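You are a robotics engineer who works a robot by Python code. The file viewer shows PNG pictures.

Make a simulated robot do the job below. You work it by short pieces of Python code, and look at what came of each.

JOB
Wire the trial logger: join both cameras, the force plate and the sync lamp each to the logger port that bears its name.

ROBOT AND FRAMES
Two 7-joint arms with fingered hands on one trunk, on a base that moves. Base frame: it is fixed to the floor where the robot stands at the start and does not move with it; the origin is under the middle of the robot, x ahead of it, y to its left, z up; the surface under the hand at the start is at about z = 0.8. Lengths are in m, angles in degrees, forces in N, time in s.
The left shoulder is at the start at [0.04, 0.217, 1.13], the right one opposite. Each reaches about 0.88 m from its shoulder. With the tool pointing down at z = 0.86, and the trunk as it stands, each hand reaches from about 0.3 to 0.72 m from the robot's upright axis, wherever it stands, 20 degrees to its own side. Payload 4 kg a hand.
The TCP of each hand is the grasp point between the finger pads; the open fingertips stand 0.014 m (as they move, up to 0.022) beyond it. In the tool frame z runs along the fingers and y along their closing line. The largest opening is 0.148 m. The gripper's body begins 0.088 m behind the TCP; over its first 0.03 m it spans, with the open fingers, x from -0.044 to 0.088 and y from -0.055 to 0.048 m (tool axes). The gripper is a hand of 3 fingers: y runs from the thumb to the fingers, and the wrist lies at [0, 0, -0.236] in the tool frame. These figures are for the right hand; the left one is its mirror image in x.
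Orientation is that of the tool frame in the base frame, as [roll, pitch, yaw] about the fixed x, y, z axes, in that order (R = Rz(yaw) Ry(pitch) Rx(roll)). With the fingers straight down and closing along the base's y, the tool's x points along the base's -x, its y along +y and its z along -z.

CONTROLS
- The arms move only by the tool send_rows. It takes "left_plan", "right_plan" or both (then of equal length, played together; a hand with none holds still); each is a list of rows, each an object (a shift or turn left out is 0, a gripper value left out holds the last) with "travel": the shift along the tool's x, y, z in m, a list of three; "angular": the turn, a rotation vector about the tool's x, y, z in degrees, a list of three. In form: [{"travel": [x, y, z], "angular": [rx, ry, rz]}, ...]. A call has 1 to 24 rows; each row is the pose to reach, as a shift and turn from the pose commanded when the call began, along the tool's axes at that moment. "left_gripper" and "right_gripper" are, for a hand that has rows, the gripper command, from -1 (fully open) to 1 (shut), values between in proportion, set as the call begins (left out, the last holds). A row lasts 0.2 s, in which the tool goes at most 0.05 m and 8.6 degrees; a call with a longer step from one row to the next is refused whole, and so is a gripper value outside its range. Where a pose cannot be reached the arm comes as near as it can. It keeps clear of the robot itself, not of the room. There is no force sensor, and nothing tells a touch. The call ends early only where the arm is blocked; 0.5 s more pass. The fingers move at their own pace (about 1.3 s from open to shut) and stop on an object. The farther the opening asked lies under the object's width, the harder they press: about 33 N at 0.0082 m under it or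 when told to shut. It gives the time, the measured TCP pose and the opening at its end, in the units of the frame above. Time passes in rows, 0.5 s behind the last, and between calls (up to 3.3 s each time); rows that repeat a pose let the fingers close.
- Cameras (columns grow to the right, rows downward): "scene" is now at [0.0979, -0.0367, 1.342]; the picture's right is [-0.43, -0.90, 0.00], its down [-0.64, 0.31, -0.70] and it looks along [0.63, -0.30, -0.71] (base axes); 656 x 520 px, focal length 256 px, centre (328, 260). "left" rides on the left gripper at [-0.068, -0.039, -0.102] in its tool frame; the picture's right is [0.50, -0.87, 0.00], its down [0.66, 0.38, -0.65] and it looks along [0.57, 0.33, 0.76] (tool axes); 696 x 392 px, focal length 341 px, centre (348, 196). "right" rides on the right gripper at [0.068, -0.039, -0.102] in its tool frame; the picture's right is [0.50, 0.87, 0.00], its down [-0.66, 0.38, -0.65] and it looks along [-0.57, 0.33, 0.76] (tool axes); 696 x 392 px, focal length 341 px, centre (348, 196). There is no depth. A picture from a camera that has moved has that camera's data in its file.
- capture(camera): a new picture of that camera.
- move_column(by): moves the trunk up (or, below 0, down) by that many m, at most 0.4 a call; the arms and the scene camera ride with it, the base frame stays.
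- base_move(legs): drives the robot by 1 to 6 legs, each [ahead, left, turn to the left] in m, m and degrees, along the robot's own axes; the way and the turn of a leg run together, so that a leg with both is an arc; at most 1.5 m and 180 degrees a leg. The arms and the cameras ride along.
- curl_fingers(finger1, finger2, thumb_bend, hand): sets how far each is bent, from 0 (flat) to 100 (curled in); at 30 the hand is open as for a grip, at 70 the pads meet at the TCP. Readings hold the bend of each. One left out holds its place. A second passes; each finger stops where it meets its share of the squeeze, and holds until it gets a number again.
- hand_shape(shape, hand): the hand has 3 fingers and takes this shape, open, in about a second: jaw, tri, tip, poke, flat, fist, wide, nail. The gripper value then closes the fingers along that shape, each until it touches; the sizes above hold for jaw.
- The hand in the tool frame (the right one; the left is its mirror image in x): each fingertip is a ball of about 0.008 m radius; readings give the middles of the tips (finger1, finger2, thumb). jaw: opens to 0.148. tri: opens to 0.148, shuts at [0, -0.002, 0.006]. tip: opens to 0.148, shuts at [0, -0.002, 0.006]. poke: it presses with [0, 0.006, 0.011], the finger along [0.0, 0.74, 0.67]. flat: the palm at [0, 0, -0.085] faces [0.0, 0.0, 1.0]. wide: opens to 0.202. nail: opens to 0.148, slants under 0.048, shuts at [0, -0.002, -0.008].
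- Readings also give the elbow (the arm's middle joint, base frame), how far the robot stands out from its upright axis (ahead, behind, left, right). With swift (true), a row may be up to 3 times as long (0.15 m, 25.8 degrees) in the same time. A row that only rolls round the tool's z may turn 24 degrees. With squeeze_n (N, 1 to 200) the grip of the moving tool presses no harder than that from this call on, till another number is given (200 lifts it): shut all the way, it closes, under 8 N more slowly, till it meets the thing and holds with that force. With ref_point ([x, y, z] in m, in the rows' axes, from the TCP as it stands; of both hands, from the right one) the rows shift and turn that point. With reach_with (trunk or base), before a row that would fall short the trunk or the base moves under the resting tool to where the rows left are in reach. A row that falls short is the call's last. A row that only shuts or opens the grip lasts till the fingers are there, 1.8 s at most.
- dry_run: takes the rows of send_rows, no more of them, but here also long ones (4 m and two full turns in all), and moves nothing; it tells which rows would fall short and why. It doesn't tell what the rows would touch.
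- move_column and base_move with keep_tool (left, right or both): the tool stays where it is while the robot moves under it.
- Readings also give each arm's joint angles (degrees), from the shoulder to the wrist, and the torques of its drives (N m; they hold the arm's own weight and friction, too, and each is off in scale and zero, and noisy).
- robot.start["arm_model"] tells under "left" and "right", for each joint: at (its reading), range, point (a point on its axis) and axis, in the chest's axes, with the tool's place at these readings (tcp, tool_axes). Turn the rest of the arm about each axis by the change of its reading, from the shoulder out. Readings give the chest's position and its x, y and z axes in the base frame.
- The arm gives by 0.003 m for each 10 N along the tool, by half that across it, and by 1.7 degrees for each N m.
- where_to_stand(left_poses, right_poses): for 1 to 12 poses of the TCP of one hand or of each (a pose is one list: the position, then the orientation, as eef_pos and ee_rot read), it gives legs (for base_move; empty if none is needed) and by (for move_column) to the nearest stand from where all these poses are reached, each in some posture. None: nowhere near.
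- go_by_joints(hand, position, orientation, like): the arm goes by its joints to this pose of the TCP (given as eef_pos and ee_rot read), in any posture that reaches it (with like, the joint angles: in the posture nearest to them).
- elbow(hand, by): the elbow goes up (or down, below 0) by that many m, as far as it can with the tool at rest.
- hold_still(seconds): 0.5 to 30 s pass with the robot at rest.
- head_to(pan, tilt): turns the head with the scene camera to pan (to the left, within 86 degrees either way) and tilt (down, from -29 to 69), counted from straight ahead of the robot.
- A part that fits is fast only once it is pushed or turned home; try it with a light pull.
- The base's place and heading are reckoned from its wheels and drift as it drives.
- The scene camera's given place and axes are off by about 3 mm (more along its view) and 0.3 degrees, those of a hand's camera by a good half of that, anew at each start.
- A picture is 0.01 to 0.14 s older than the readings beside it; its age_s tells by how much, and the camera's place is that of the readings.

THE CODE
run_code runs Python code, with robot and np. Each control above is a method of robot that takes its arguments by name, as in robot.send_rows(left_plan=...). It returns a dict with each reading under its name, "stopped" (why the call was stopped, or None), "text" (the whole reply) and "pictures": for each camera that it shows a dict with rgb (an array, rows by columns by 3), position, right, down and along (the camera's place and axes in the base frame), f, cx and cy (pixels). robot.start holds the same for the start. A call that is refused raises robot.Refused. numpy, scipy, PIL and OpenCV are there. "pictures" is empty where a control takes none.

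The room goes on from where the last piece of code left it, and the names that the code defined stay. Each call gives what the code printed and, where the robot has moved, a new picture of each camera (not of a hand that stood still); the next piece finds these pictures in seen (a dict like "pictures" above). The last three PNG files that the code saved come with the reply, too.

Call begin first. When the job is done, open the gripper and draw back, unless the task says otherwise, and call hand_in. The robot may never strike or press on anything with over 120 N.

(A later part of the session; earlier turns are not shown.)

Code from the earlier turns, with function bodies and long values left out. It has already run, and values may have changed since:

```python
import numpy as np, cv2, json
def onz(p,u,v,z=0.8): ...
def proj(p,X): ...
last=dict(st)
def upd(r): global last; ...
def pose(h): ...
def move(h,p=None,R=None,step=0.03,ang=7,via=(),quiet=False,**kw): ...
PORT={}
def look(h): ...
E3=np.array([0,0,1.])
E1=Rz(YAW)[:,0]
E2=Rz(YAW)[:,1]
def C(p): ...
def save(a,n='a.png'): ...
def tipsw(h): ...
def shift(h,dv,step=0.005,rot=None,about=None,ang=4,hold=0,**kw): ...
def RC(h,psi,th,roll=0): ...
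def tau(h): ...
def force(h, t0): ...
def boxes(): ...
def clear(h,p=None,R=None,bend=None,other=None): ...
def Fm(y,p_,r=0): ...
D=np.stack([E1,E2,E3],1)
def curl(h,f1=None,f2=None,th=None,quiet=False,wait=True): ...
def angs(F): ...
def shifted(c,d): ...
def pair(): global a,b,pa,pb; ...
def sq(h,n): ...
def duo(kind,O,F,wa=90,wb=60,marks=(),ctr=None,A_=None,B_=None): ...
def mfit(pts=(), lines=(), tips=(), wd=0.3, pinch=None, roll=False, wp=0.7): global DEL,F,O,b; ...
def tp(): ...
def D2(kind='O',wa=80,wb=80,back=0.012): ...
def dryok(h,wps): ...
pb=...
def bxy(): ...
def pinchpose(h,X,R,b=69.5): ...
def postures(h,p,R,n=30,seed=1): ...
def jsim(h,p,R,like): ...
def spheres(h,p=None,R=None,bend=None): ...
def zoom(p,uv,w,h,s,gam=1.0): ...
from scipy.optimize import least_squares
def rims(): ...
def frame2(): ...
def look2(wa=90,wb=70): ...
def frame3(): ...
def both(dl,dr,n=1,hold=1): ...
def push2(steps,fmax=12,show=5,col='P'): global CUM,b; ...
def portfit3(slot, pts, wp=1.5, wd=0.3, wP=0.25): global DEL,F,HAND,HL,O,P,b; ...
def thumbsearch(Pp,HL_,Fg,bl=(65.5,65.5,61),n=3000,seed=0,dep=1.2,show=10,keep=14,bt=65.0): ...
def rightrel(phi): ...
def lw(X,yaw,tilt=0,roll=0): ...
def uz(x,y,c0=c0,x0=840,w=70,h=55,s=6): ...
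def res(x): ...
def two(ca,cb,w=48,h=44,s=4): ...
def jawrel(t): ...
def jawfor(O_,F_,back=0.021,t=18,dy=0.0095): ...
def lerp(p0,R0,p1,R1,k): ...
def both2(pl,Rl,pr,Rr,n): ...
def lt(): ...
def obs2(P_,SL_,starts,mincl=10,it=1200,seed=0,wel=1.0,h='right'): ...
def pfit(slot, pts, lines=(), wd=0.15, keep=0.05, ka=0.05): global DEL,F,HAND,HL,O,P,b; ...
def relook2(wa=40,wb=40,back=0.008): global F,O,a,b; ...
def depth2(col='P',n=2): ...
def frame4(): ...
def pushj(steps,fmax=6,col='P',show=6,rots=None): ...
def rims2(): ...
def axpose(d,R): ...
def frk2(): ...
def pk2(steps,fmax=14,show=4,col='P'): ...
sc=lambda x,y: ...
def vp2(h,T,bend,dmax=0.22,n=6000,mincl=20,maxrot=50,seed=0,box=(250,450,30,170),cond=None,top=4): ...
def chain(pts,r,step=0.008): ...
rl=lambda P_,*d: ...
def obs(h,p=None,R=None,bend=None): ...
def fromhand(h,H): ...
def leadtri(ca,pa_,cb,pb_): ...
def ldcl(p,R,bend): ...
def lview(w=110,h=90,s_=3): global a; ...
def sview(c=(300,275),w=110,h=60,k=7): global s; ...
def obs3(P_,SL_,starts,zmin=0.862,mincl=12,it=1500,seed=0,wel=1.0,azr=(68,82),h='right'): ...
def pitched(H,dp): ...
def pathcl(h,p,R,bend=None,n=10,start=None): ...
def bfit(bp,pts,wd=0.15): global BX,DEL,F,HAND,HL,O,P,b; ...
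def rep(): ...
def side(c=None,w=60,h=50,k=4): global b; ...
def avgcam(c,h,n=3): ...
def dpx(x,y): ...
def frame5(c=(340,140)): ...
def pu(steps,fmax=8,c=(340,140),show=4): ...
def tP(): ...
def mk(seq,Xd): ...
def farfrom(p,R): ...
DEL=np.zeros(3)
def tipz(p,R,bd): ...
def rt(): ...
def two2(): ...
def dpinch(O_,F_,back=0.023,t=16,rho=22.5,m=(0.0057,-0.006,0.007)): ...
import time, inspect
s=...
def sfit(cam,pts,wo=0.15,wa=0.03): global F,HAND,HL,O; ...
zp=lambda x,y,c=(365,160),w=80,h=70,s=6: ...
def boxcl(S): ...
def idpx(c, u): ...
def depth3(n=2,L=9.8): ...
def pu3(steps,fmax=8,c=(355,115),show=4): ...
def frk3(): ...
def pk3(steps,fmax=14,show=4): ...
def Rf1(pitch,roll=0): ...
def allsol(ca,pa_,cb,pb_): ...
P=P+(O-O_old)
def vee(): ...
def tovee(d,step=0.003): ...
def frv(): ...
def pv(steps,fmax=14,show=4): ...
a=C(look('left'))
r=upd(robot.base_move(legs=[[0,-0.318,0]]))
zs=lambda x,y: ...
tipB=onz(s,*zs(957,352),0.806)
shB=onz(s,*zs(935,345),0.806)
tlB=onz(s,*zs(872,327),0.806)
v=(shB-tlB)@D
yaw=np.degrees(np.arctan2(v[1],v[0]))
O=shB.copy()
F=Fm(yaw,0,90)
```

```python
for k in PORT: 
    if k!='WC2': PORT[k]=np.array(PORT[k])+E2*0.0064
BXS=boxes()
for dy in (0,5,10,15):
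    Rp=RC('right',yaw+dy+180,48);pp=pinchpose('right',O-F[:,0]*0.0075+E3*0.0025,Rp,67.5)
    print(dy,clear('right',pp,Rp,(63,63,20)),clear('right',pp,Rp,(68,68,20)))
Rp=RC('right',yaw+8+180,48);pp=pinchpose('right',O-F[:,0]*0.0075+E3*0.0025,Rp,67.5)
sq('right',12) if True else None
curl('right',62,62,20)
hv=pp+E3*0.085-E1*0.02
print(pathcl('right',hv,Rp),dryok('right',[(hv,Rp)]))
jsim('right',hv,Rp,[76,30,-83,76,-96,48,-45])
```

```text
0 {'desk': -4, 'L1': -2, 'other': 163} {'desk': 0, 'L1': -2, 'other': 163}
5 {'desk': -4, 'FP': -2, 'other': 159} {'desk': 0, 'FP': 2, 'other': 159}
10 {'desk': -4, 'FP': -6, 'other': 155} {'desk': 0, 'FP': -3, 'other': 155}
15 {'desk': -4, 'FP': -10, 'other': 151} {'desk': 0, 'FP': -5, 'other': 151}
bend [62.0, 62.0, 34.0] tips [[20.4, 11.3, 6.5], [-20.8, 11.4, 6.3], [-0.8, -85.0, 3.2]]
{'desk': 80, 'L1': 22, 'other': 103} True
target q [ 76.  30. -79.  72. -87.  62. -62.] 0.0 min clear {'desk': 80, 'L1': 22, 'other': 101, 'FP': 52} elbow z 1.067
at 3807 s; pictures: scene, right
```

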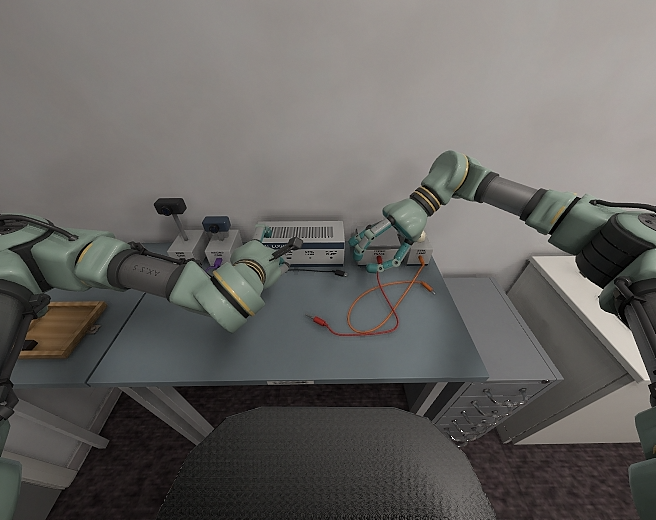

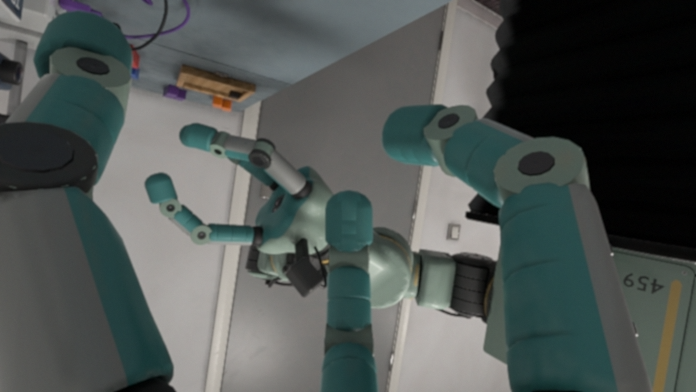

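```python
hv=pp+E3*0.07-E1*0.03
move('right',hv,Rp,step=0.02,ang=5)
def which(h,p,R,bend):
    S=spheres(h,p,R,bend);o={}
    for n,o_,lo,hi in BXS:
        X=(S[:,:3]-o_)@D;dd=np.linalg.norm(np.maximum(np.maximum(lo-X,X-hi),0),axis=1)-S[:,3]
        if dd.min()<0.012: o[n]=[(int(k),round(dd[k]*1e3)) for k in np.argsort(dd)[:3]]
    return o
for dy in (-5,0,5):
    R_=RC('right',yaw+dy+180,48);p_=pinchpose('right',O-F[:,0]*0.0075+E3*0.0025,R_,67.5);print(dy,which('right',p_,R_,(64,64,20)))
res=vp2('left',O,tuple(last['left_bend']),dmax=0.2,mincl=25,maxrot=60,cond=lambda v,p,R: 0.35<v[2]<0.8 and v[0]<-0.3 and p[2]>0.88)
```

```text
right at [ 0.6186 -0.3313  0.8895] err mm [ 0.6  0.8 -0.7] deg [-0.1 -0.1  0.2] q [76.2, 31.3, -81.6, 76.0, -86.1, 57.5, -59.8]
-5 {'L1': [(35, -6), (34, -4), (33, -2)], 'FP': [(4, 9), (3, 9), (5, 9)]}
0 {'L1': [(35, -2), (34, 0), (33, 2)], 'FP': [(3, 4), (4, 4), (5, 7)]}
5 {'L1': [(35, 3), (34, 5), (10, 6)], 'FP': [(3, -1), (4, 0), (2, 5)]}
at 3811 s; pictures: scene, right
```

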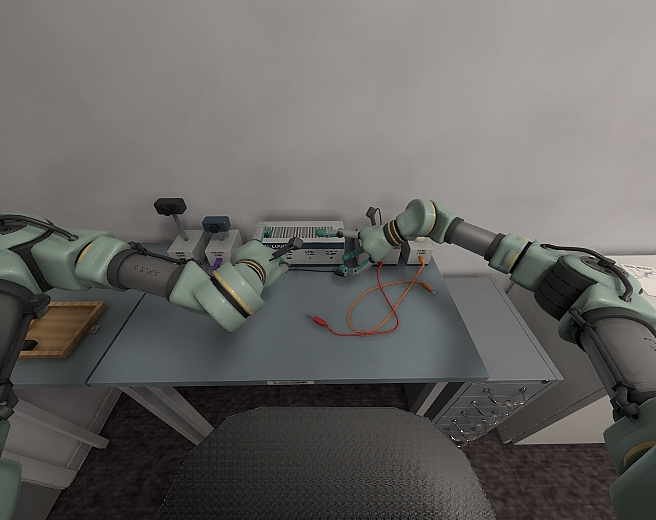

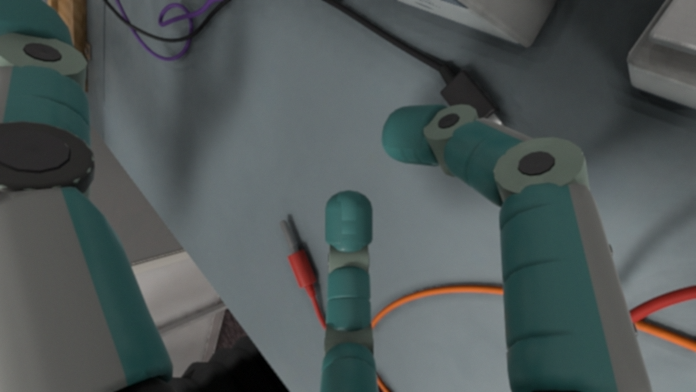

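```python
curl('right',None,None,48)
Rp=RC('right',yaw-3+180,48);pp=pinchpose('right',O-F[:,0]*0.0075+E3*0.0025,Rp,67.5)
print(which('right',pp,Rp,(64,64,48)))
hv=pp-Rp[:,2]*0.03+E3*0.02
print(pathcl('right',hv,Rp),which('right',hv,Rp,(62,62,48)))
move('right',hv,Rp,step=0.01,ang=4)
res=vp2('left',O,(60,60,60),dmax=0.24,mincl=20,maxrot=80,n=8000,box=(200,520,25,110),cond=lambda v,p,R: 0.3<v[2]<0.85 and v[0]<-0.2 and p[2]>0.87)
b=C(look('right'));save(zoom(b,proj(b,O),80,60,6,gam=0.6),'a.png')
```

```text
bend [62.0, 62.0, 48.0] tips [[20.4, 11.3, 6.5], [-20.8, 11.4, 6.3], [0.1, -48.2, 6.0]]
{'L1': [(35, 6), (34, 6), (33, 7)], 'FP': [(4, 7), (3, 7), (5, 8)]}
{'desk': 35, 'FP': 13, 'other': 135} {}
right at [ 0.6352 -0.3545  0.86  ] err mm [-1.1 -0.7 -0.2] deg [ 0.2 -0.  -0.1] q [73.2, 33.5, -82.7, 78.2, -92.5, 47.6, -44.4]
10 d 0.192 [ 0.608 -0.277  0.87 ] [475.  62.] {'desk': 38, 'L1': 52, 'other': 25} [-0.69  0.06  0.72]
7 d 0.201 [ 0.606 -0.262  0.882] [514.  35.] {'desk': 51, 'L1': 54, 'other': 39} [-0.58  0.08  0.81]
16 d 0.200 [ 0.584 -0.277  0.872] [500.  55.] {'desk': 37, 'L1': 80, 'other': 27} [-0.77 -0.05  0.63]
16 d 0.205 [ 0.601 -0.257  0.872] [498.  42.] {'desk': 35, 'L1': 59, 'other': 42} [-0.6   0.17  0.78]
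at 3816 s; pictures: scene, right, a.png
```

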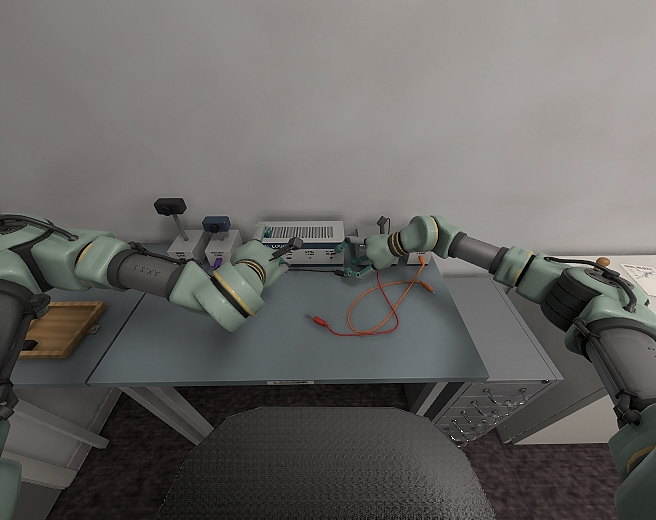

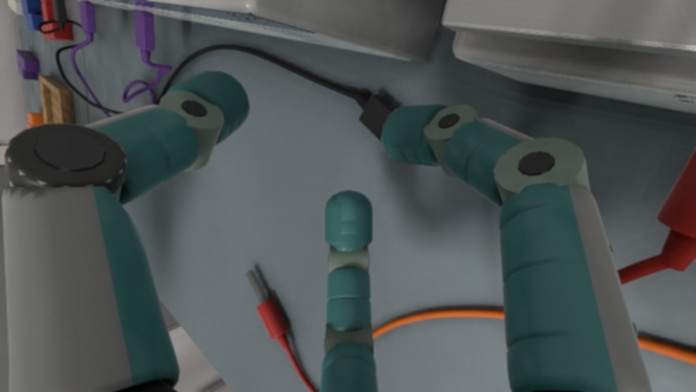

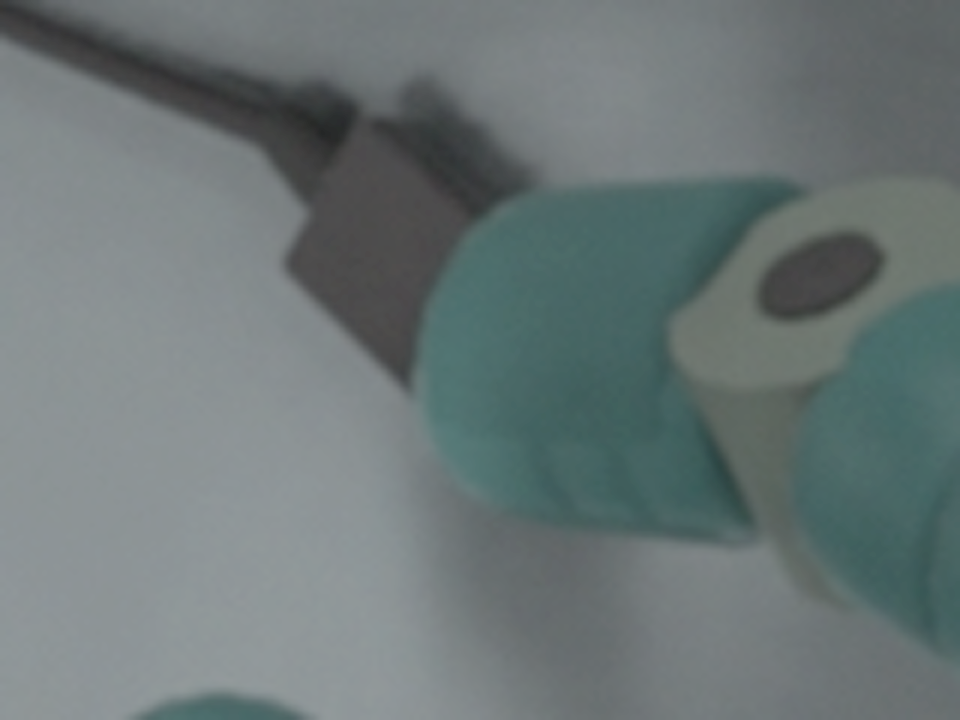

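```python
curl('left',60,60,60)
pv_,Rv_=res[3][1:3];pv_=pv_+E3*0.008
print(pathcl('left',pv_,Rv_),dryok('left',[(pv_,Rv_)]))
move('left',pv_+E3*0.04-E1*0.01,Rv_,step=0.02,ang=5);move('left',pv_,Rv_,step=0.01)
shift('right',E1*0.006+E3*0.004,step=0.005)
O[2]=0.805;F=Fm(yaw,0,0)
pair();D2('U',wa=60,wb=60)
```

```text
bend [60.0, 60.0, 60.0] tips [[-23.2, 12.7, 5.9], [22.9, 12.5, 5.8], [0.4, -26.1, 5.5]]
{'desk': 43, 'L1': 59, 'other': 45} True
left at [ 0.5906 -0.2591  0.9203] err mm [-0.4 -2.6  0.5] deg [ 0.1 -0.3  0.2] q [80.8, 21.6, -102.7, 117.8, 43.6, -107.4, -147.2]
left at [ 0.6012 -0.2562  0.8795] err mm [ 0.3  1.2 -0.3] deg [-0.2  0.2 -0.1] q [77.9, 21.4, -105.9, 112.9, 36.8, -101.0, -147.8]
at 3823 s; pictures: scene, right, left, a.png
```

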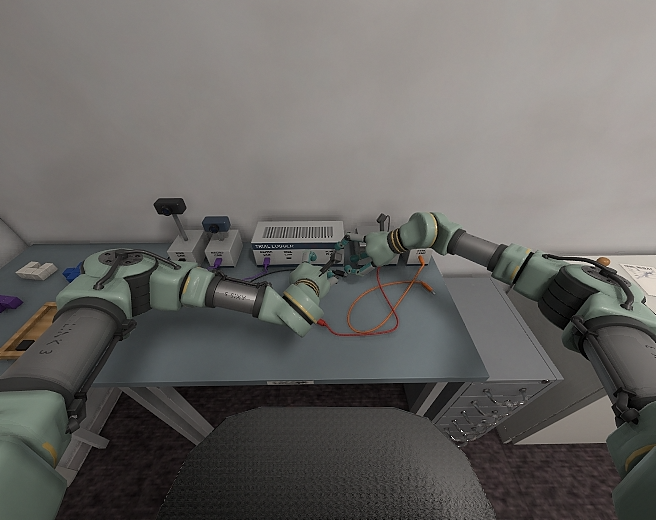

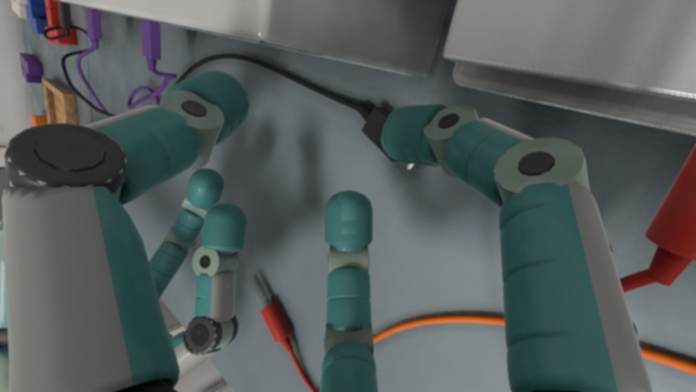

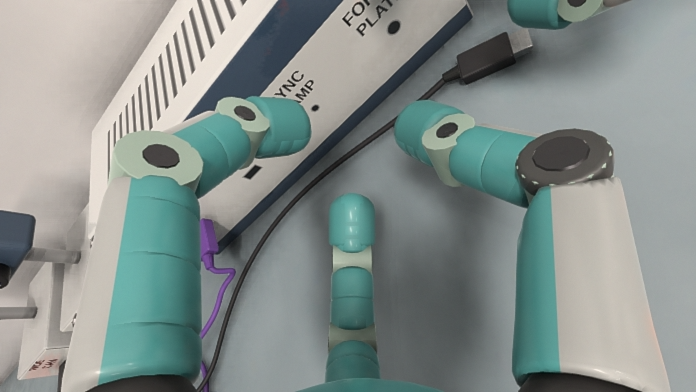

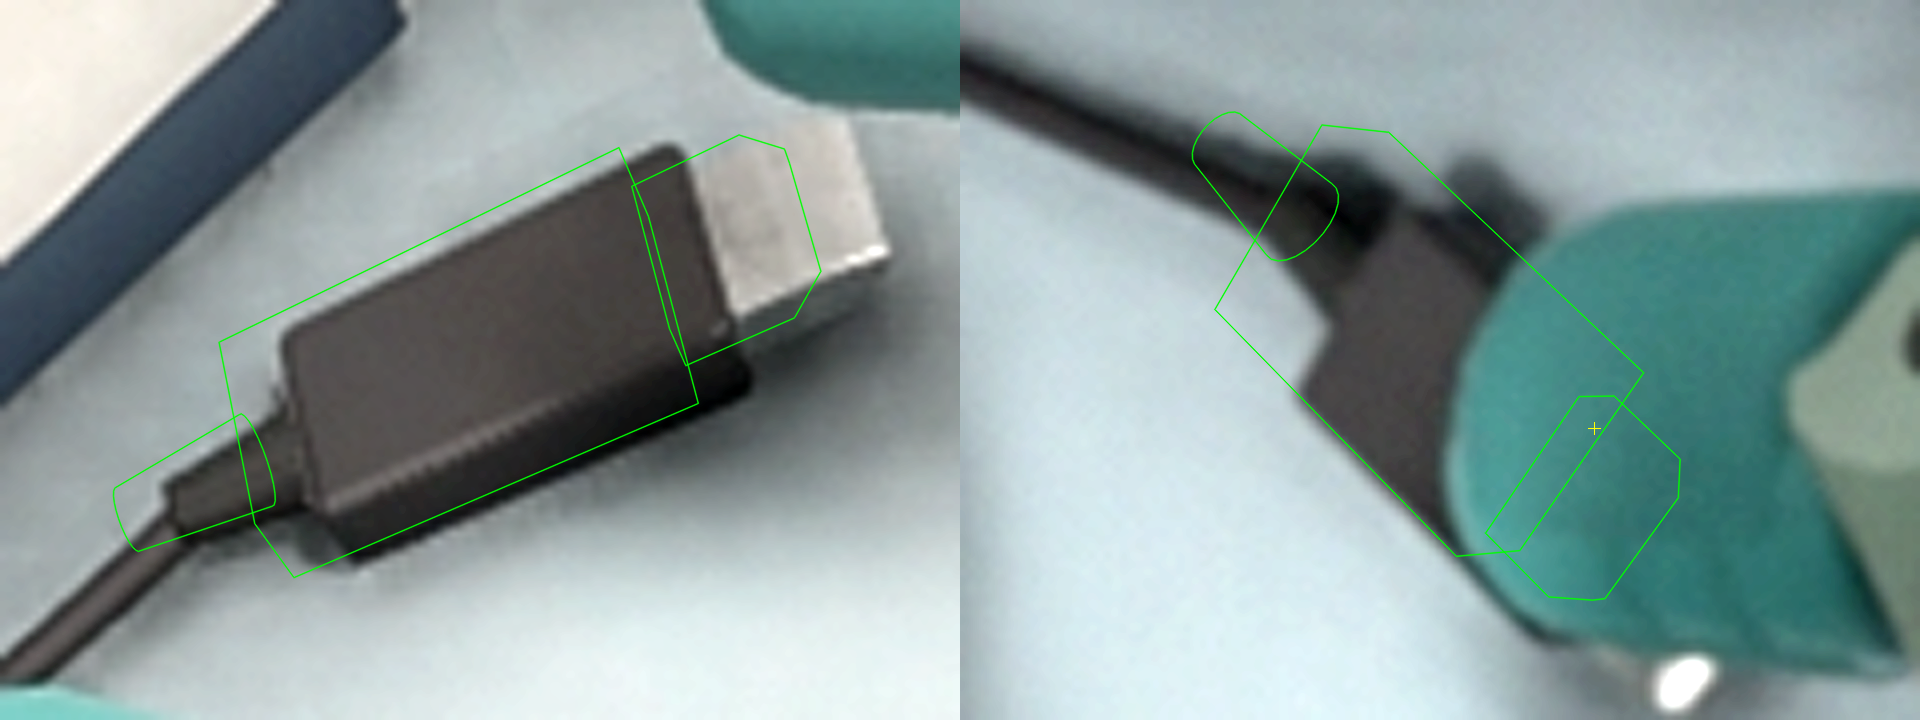

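```python
pts=[(678,143,(0,7.5,3.6)),(730,322,(0,-7.5,3.6)),(755,385,(0,-7.5,-3.6)),(282,332,(-28,7.5,3.6)),(322,510,(-28,-7.5,3.6)),(358,563,(-28,-7.5,-3.6)),(175,510,(-38,0,0)),(888,252,(9.8,-6,2.25)),
(1403,207,(-28,7.5,3.6)),(1295,397,(-28,-7.5,3.6)),(1545,640,(0,-7.5,3.6)),(1685,685,(9.8,-6,2.25),0.7),(1270,225,(-38,0,0),0.7)]
print(DEL);DEL=np.array([0,0.002,0.0003]);b=shifted(C(pb),DEL)
mfit(pts,roll=True,wd=0.15)
print(O,DEL)
duo('U',O,F,wa=96,wb=80,marks=list(tipsw('right')+DEL)+list(tipsw('left')),ctr=O-F[:,0]*0.005+E3*0.01)
```

```text
[-0.0031 -0.0062  0.0035]
d [ 1.7 -4.8 -0.3] dO [ 0.7 -3.9 -5.1] ypr [-111.5   -2.1    0.6] res [ 0.1  0.8  0.5  0.2 -0.2 -0.3 -0.5  1.2 -0.4 -0.2 -1.2 -0.7  1.  -0.1  0.5 -0.8 -1.3  0.8 -0.2 -1.1  1.4 -0.9 -0.8  1.8  1.  -0.3]
right tips [[15.6, 24.6, 51.9], [12.5, -16.4, 52.3], [-26.8, 8.1, 95.3]] 
left tips [[-75.2, -64.1, 97.8], [-77.3, -85.6, 57.1], [-38.5, -68.8, 71.5]]
[ 0.6452 -0.345   0.7999] [ 0.0017 -0.0028 -0.    ]
at 3823 s; pictures: a.png
```

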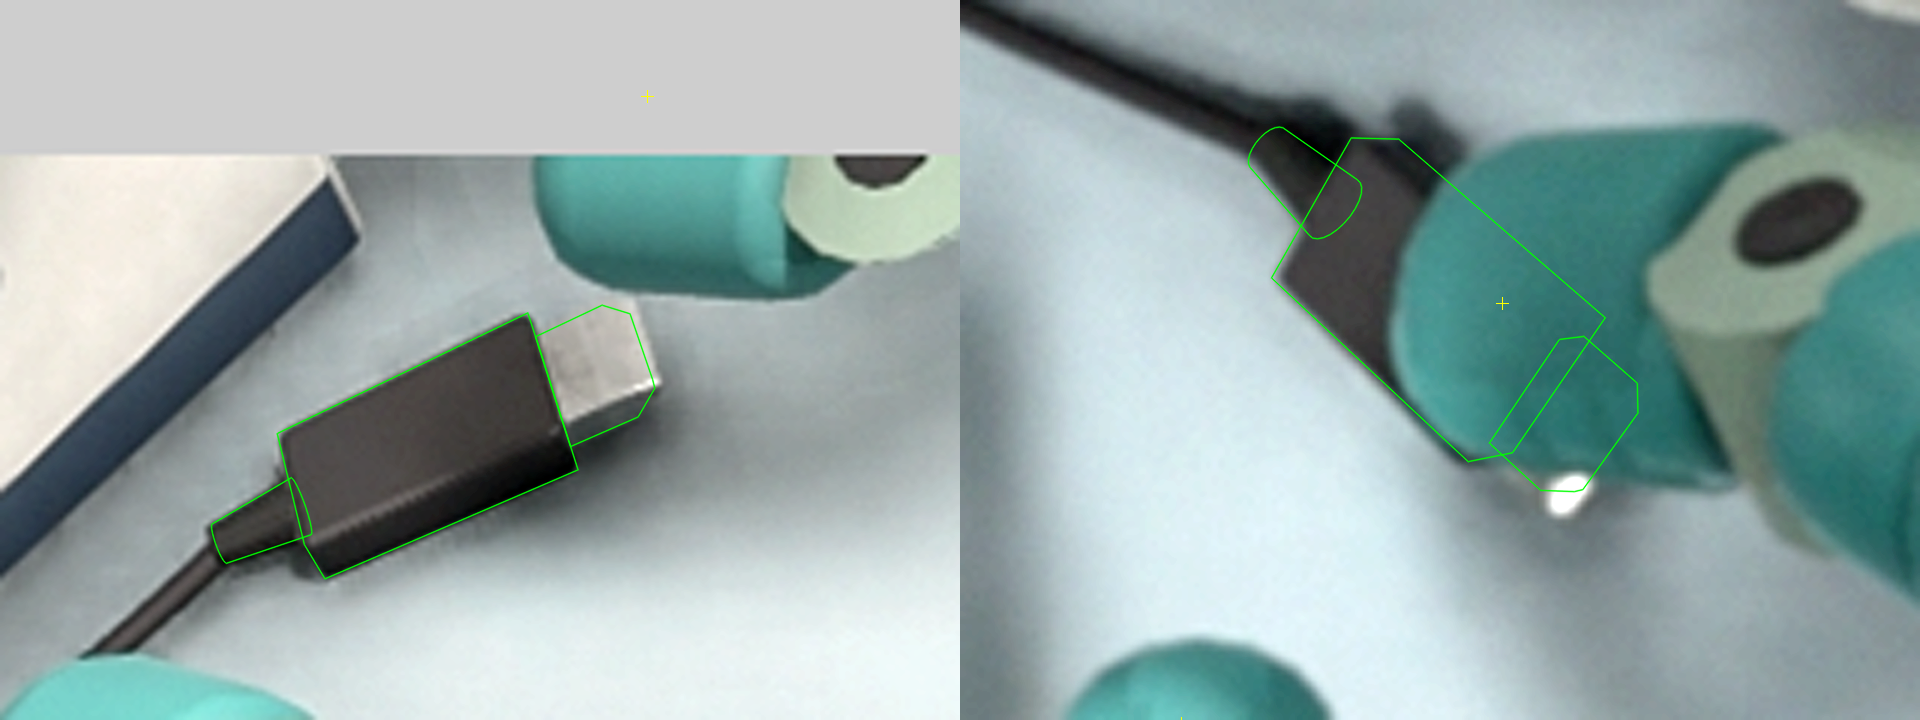

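```python
def flatfit(cam,pts,z=0.8047,y0=None,O0=None):
    O0=O if O0 is None else O0;y0=angs(F)[0] if y0 is None else y0
    def res(x):
        O_=np.r_[O0[:2]+x[:2]*1e-3,z];F_=Fm(x[2],0,0)
        return np.concatenate([proj(cam,O_+F_@(np.array(X)*1e-3))-np.array(u) for u,X in pts])
    s_=least_squares(res,[0,0,y0]);x=s_.x;print('res',np.round(s_.fun,1),'O',np.round(O0[:2]+x[:2]*1e-3,4),'yaw',round(x[2],1));return np.r_[O0[:2]+x[:2]*1e-3,z],Fm(x[2],0,0)
ptsA=[(528,314,(0,7.5,3.6)),(563,428,(0,-7.5,3.6)),(577,468,(0,-7.5,-3.6)),(280,433,(-28,7.5,3.6)),(305,545,(-28,-7.5,3.6)),(327,577,(-28,-7.5,-3.6)),(660,383,(9.8,-6,2.25))]
ptsB=[(1362,140,(-28,7.5,3.6)),(1280,277,(-28,-7.5,3.6)),(1468,460,(0,-7.5,3.6)),(1570,495,(9.8,-6,2.25))]
Oa,Fa=flatfit(a,[(dpx(x,y)[1],X) for x,y,X in ptsA]);Ob,Fb=flatfit(C(pb),[(dpx(x,y)[1],X) for x,y,X in ptsB])
DEL=Oa-Ob;O=Oa;F=Fm(-111.5,0,0);print(DEL)
Rp=RC('right',-111.5-2+180,48)
def vpose(x,z,bend,R): 
    X=O-DEL+F[:,0]*x;X[2]=z;return pinchpose('right',X,R,bend)
pp=vpose(-0.008,0.809,64.5,Rp);print(which('right',pp,Rp,(63,63,48)),clear('right',pp,Rp,(63,63,48)))
curl('right',62,62,50)
move('right',pp+E3*0.018-Rp[:,2]*0.004,Rp,step=0.005,ang=3)
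pair();duo('U',O,F,wa=96,wb=80,marks=list(tipsw('right')+DEL),ctr=O-F[:,0]*0.008+E3*0.008);tp()
```

```text
res [ 1.   0.3  0.1  0.2  0.3 -0.4 -0.6  0.9 -1.3 -0.  -1.4 -0.2  1.3 -0.8] O [ 0.6416 -0.3438] yaw -113.3
res [-1.8 -0.7 -0.5 -0.7  1.7 -0.9  0.2  2.3] O [ 0.6449 -0.3456] yaw -109.7
[-0.0032  0.0018  0.    ]
{'L1': [(35, 6), (11, 6), (34, 6)], 'FP': [(4, 2), (3, 2), (5, 3)]} {'desk': -5, 'FP': 2, 'other': 49}
bend [62.0, 62.0, 50.0] tips [[20.4, 11.3, 6.5], [-20.8, 11.4, 6.3], [0.5, -44.6, 6.3]]
right at [ 0.6479 -0.3393  0.8407] err mm [0.1 0.3 0.2] deg [ 0.1  0.3 -0.4] q [71.8, 28.9, -81.9, 70.8, -89.4, 49.4, -52.2]
right tips [[-3.5, 19.2, 22.9], [-4.6, -22.0, 23.3], [-41.3, 0.9, 64.7]] 
left tips [[-72.2, -61.5, 95.0], [-75.8, -82.6, 54.2], [-36.5, -66.0, 67.3]]
at 3827 s; pictures: scene, right, a.png
```

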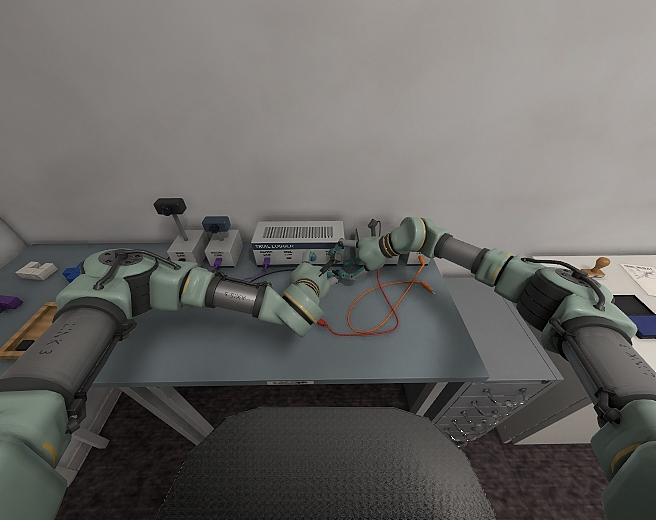

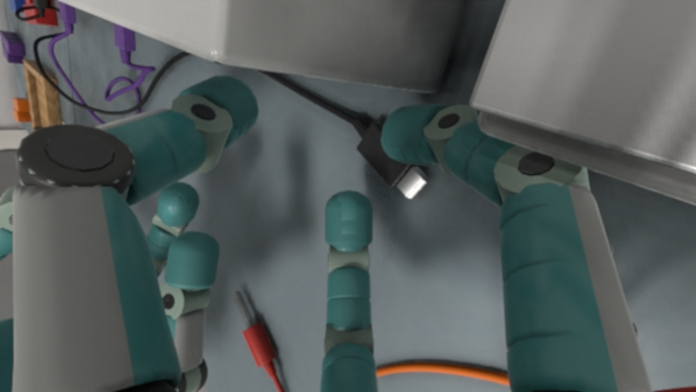

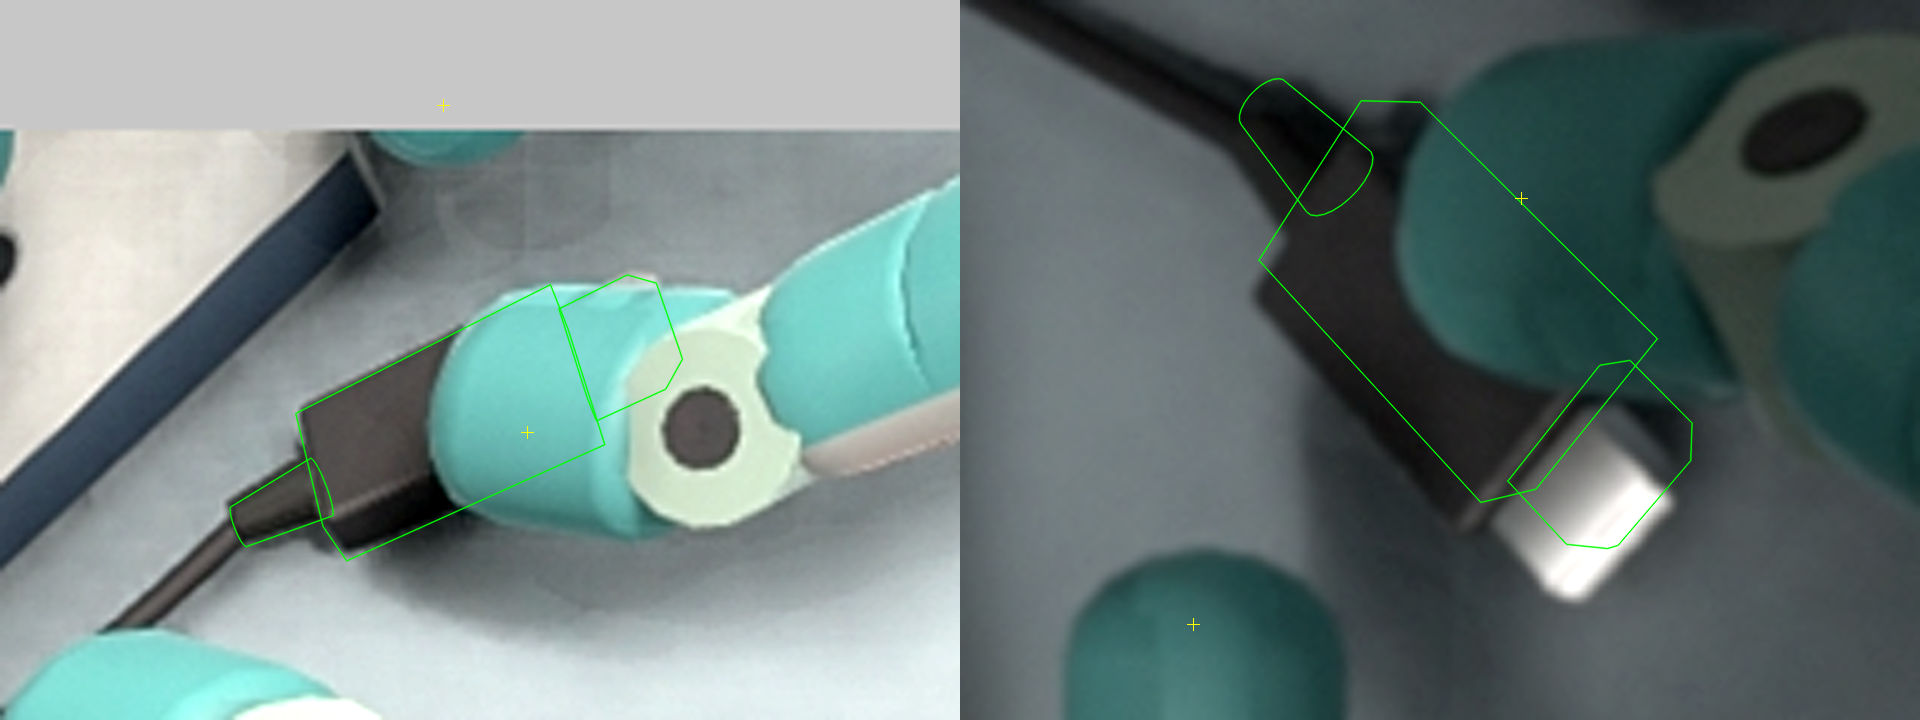

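```python
ptsB=[(1254,297,(-28,-7.5,3.6)),(1463,527,(0,-7.5,3.6)),(1575,603,(9.8,-6,2.25)),(1676,500,(9.8,6,2.25)),(1240,130,(-38,0,0))]
Ob,Fb=flatfit(C(pb),[(dpx(x,y)[1],X) for x,y,X in ptsB])
DEL=O-Ob;print(DEL);tp()
Rp=RC('right',-111.5-4+180,48)
pp=vpose(-0.009,0.809,64.5,Rp);print(which('right',pp,Rp,(63,63,50)),clear('right',pp,Rp,(63,63,50)))
move('right',pp+E3*0.011,Rp,step=0.004,ang=2)
curl('right',62.8,62.8,None)
t0=tau('right')
for k in range(3):
    shift('right',-E3*0.003,step=0.002,hold=1);print(np.round(tipsw('right')[:2,2],4),np.round(force('right',t0),1))
pair();duo('U',O,F,wa=96,wb=80,marks=list(tipsw('right')+DEL),ctr=O-F[:,0]*0.008+E3*0.004);tp()
```

```text
res [-0.7 -1.4  1.   0.5 -0.3  0.5 -1.1 -1.   1.4  1.3] O [ 0.6418 -0.3447] yaw -111.4
[-0.0002  0.0009  0.    ]
right tips [[-4.0, 22.4, 22.9], [-5.2, -18.8, 23.3], [-41.9, 4.1, 64.7]] 
left tips [[-72.2, -61.5, 95.0], [-75.8, -82.6, 54.2], [-36.5, -66.0, 67.3]]
{'L1': [(35, 8), (11, 9), (34, 9)], 'FP': [(4, 7), (3, 7), (5, 7)]} {'desk': -5, 'FP': 7, 'other': 47}
right at [ 0.6481 -0.3359  0.8306] err mm [ 1.4 -0.7 -0.2] deg [-0.3 -0.2  0.1] q [71.1, 28.7, -82.8, 71.7, -91.7, 46.6, -48.2]
bend [62.0, 62.0, 50.0] tips [[20.4, 11.3, 6.5], [-20.8, 11.4, 6.3], [0.5, -44.6, 6.3]]
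[0.8161 0.8159] [-0.8 -0.9  0.6]
[0.8115 0.8113] [-0.1 -0.3 -0.2]
[0.8091 0.8089] [-0.9 -0.8  0.8]
right tips [[-6.6, 23.2, 4.5], [-9.2, -17.9, 4.3], [-45.3, 5.7, 45.9]] 
left tips [[-72.2, -61.5, 95.0], [-75.8, -82.6, 54.2], [-36.5, -66.0, 67.3]]
at 3833 s; pictures: scene, right, a.png
```

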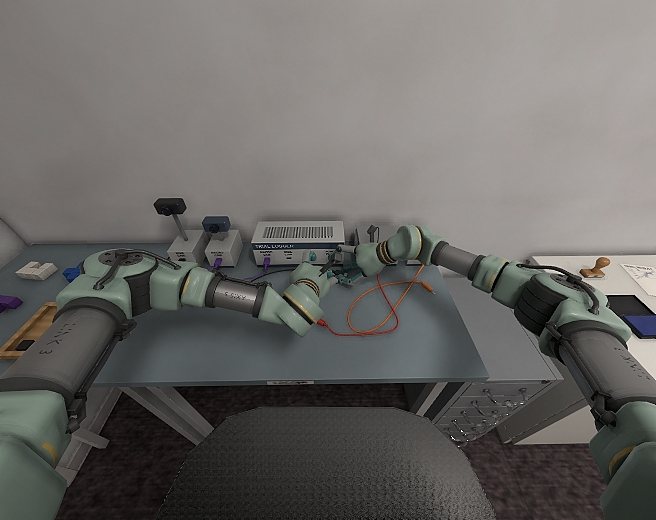

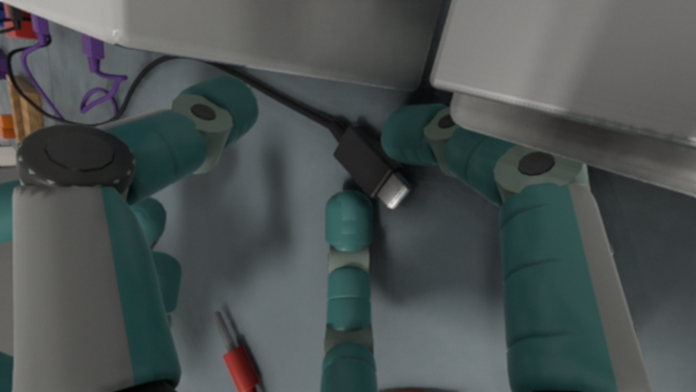

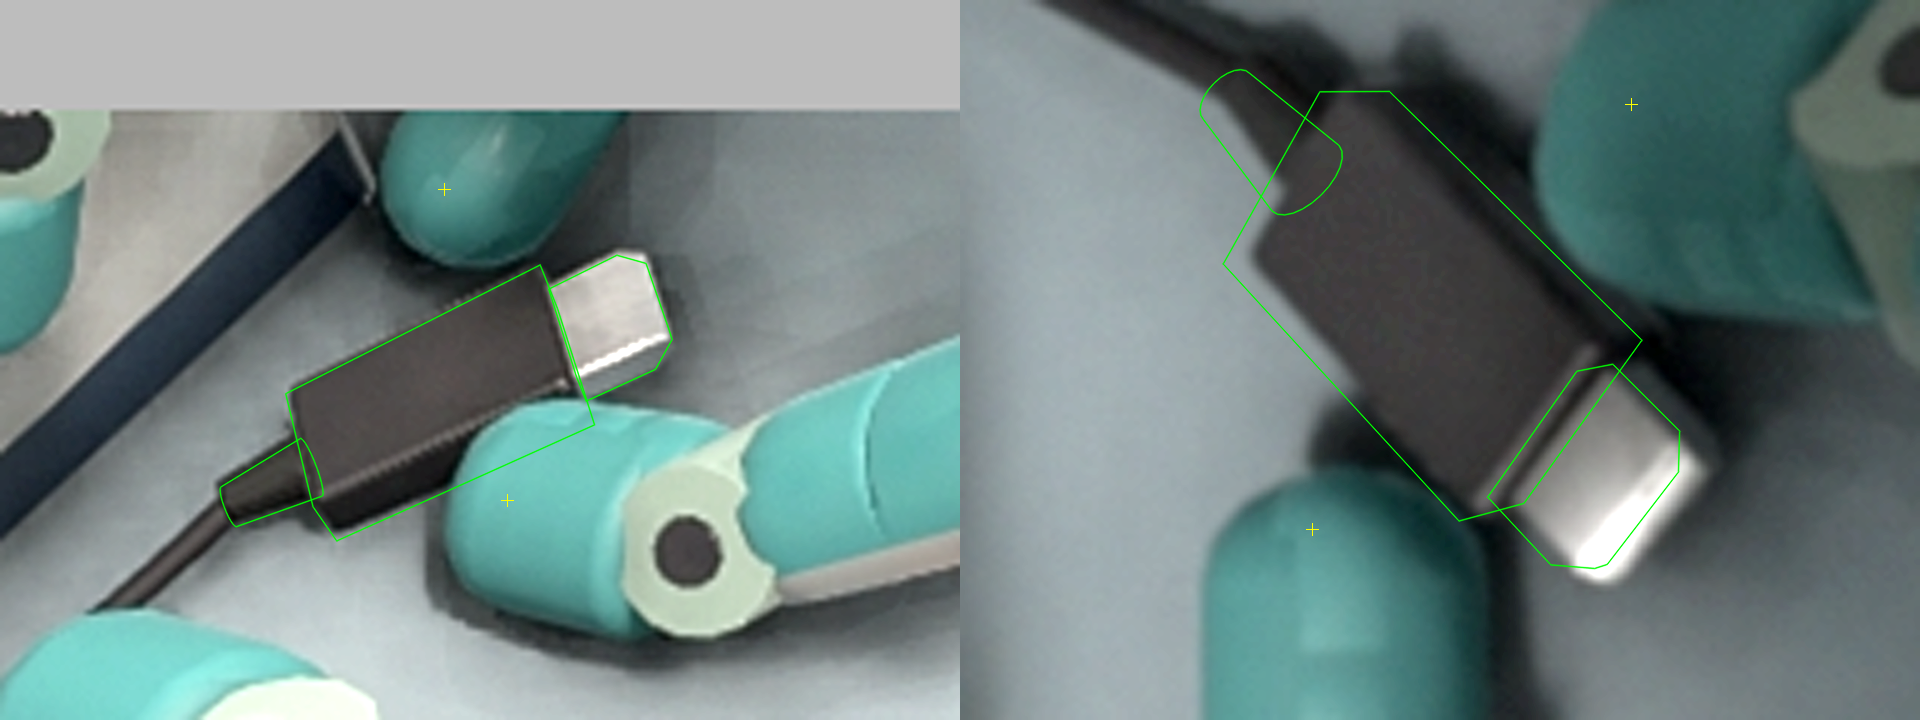

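```python
shift('right',-F[:,1]*0.0017,step=0.002)
curl('right',63.8,63.8,None)
t0=tau('right')
for k in range(4):
    shift('right',-E3*0.001,step=0.001,hold=1);f_=force('right',t0);print(np.round(tipsw('right')[:2,2],4),np.round(f_,1))
    if f_[2]>2: break
pair();duo('U',O,F,wa=96,wb=80,marks=list(tipsw('right')+DEL),ctr=O-F[:,0]*0.008+E3*0.004);tp()
```

```text
bend [63.0, 63.0, 50.0] tips [[18.5, 9.5, 6.4], [-17.3, 10.5, 5.3], [0.5, -44.6, 6.3]]
[0.8087 0.8085] [ 0.3  0.8 -0.8]
[0.8085 0.8083] [-0.5 -0.2  0.3]
[0.8086 0.8087] [ 0.3 -0.3  4.8]
right tips [[-7.1, 18.7, 5.1], [-9.6, -18.1, 4.7], [-45.5, 2.3, 45.5]] 
left tips [[-72.3, -61.6, 95.1], [-75.9, -82.8, 54.3], [-36.6, -66.1, 67.4]]
at 3839 s; pictures: scene, a.png
```

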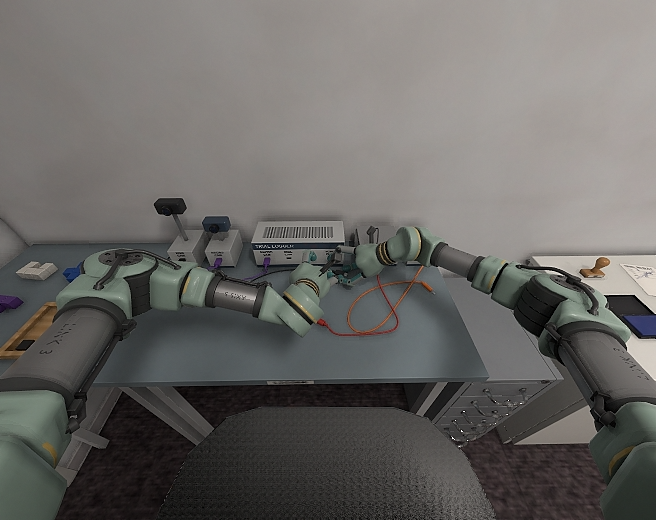

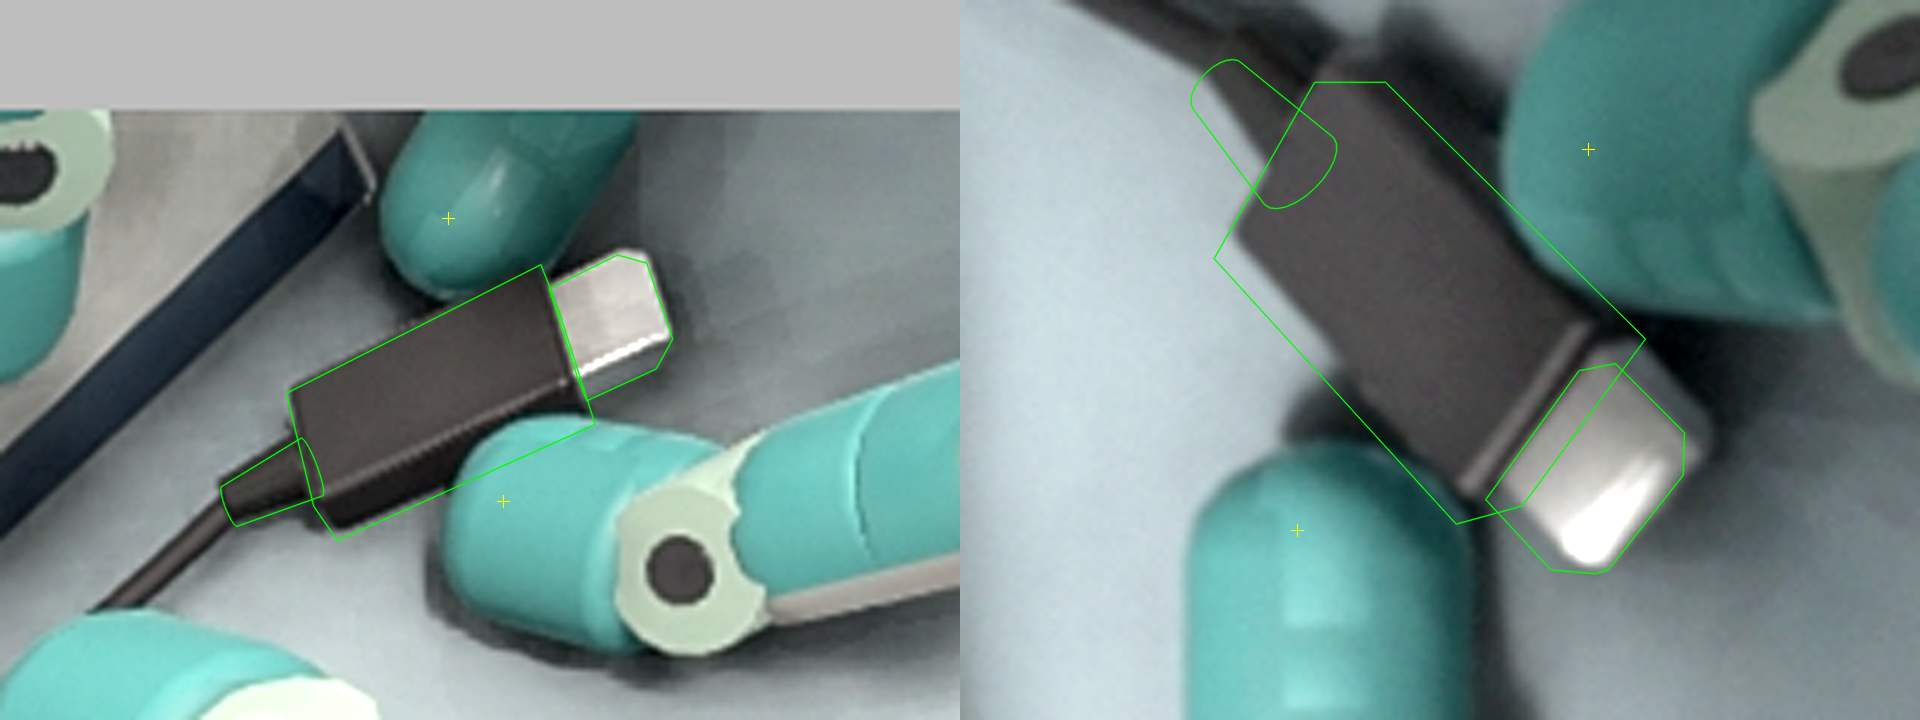

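```python
curl('right',65.2,65.2,None);print(np.round(force('right',t0),1))
curl('right',66.6,66.6,None);print(np.round(force('right',t0),1),np.round(tipsw('right')[:2,2],4))
pair();duo('U',O,F,wa=96,wb=80,marks=list(tipsw('right')+DEL),ctr=O-F[:,0]*0.008+E3*0.004);tp()
```

```text
bend [65.0, 65.0, 50.0] tips [[16.4, 9.5, 4.1], [-15.3, 9.9, 4.7], [0.5, -44.6, 6.3]]
[0.7 0.8 3.3]
bend [65.0, 65.0, 50.0] tips [[14.3, 8.9, 7.5], [-14.4, 8.4, 7.1], [0.5, -44.6, 6.3]]
[0.8 1.  3.2] [0.8073 0.8077]
right tips [[-11.4, 13.6, 2.6], [-13.4, -15.1, 3.0], [-47.2, 2.0, 43.0]] 
left tips [[-72.3, -61.6, 95.1], [-75.9, -82.8, 54.3], [-36.6, -66.1, 67.4]]
at 3843 s; pictures: scene, right, a.png
```

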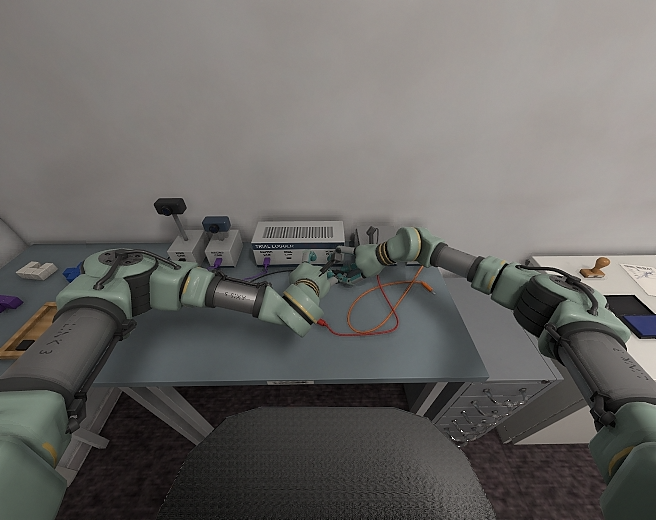

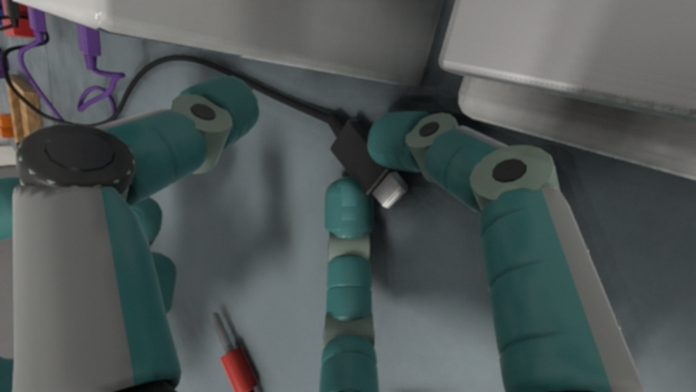

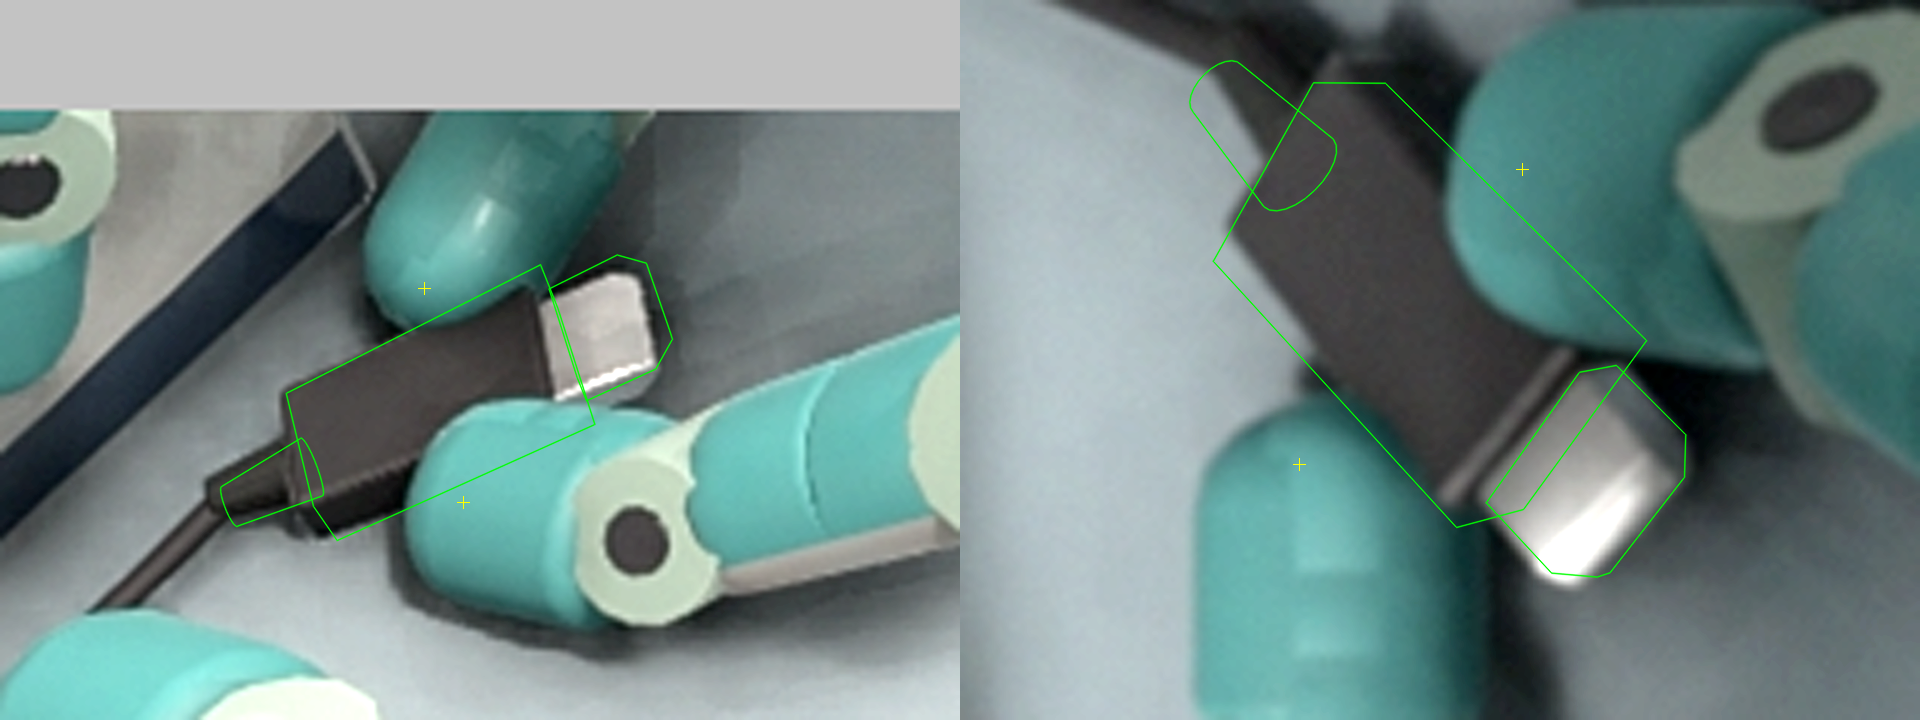

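```python
ims=[]
def fr2():
    l=C(look('left'));r=C(look('right'));T=tipsw('right')[:2].mean(0)+DEL
    return np.vstack([zoom(l,proj(l,T),60,45,4,gam=0.7),zoom(r,(365,160),60,55,4,gam=0.6)])
for d_ in [(0,0,3),(-5,0,2),(-10,0,0)]:
    shift('right',D@np.array(d_)*1e-3,step=0.0015,hold=1);ims.append(fr2());print(np.round(np.array(last['right_fingertips'])[:2]*1e3,1).tolist(),np.round(tipsw('right')[:2,2],4))
save(np.hstack(ims),'a.png')
```

```text
[[15.3, 11.2, 6.5], [-14.0, 10.9, 6.7]] [0.8098 0.8098]
[[15.3, 11.2, 6.5], [-14.0, 10.9, 6.7]] [0.8118 0.8118]
[[15.3, 11.2, 6.5], [-14.0, 10.9, 6.7]] [0.8116 0.8116]
at 3850 s; pictures: scene, right, a.png
```

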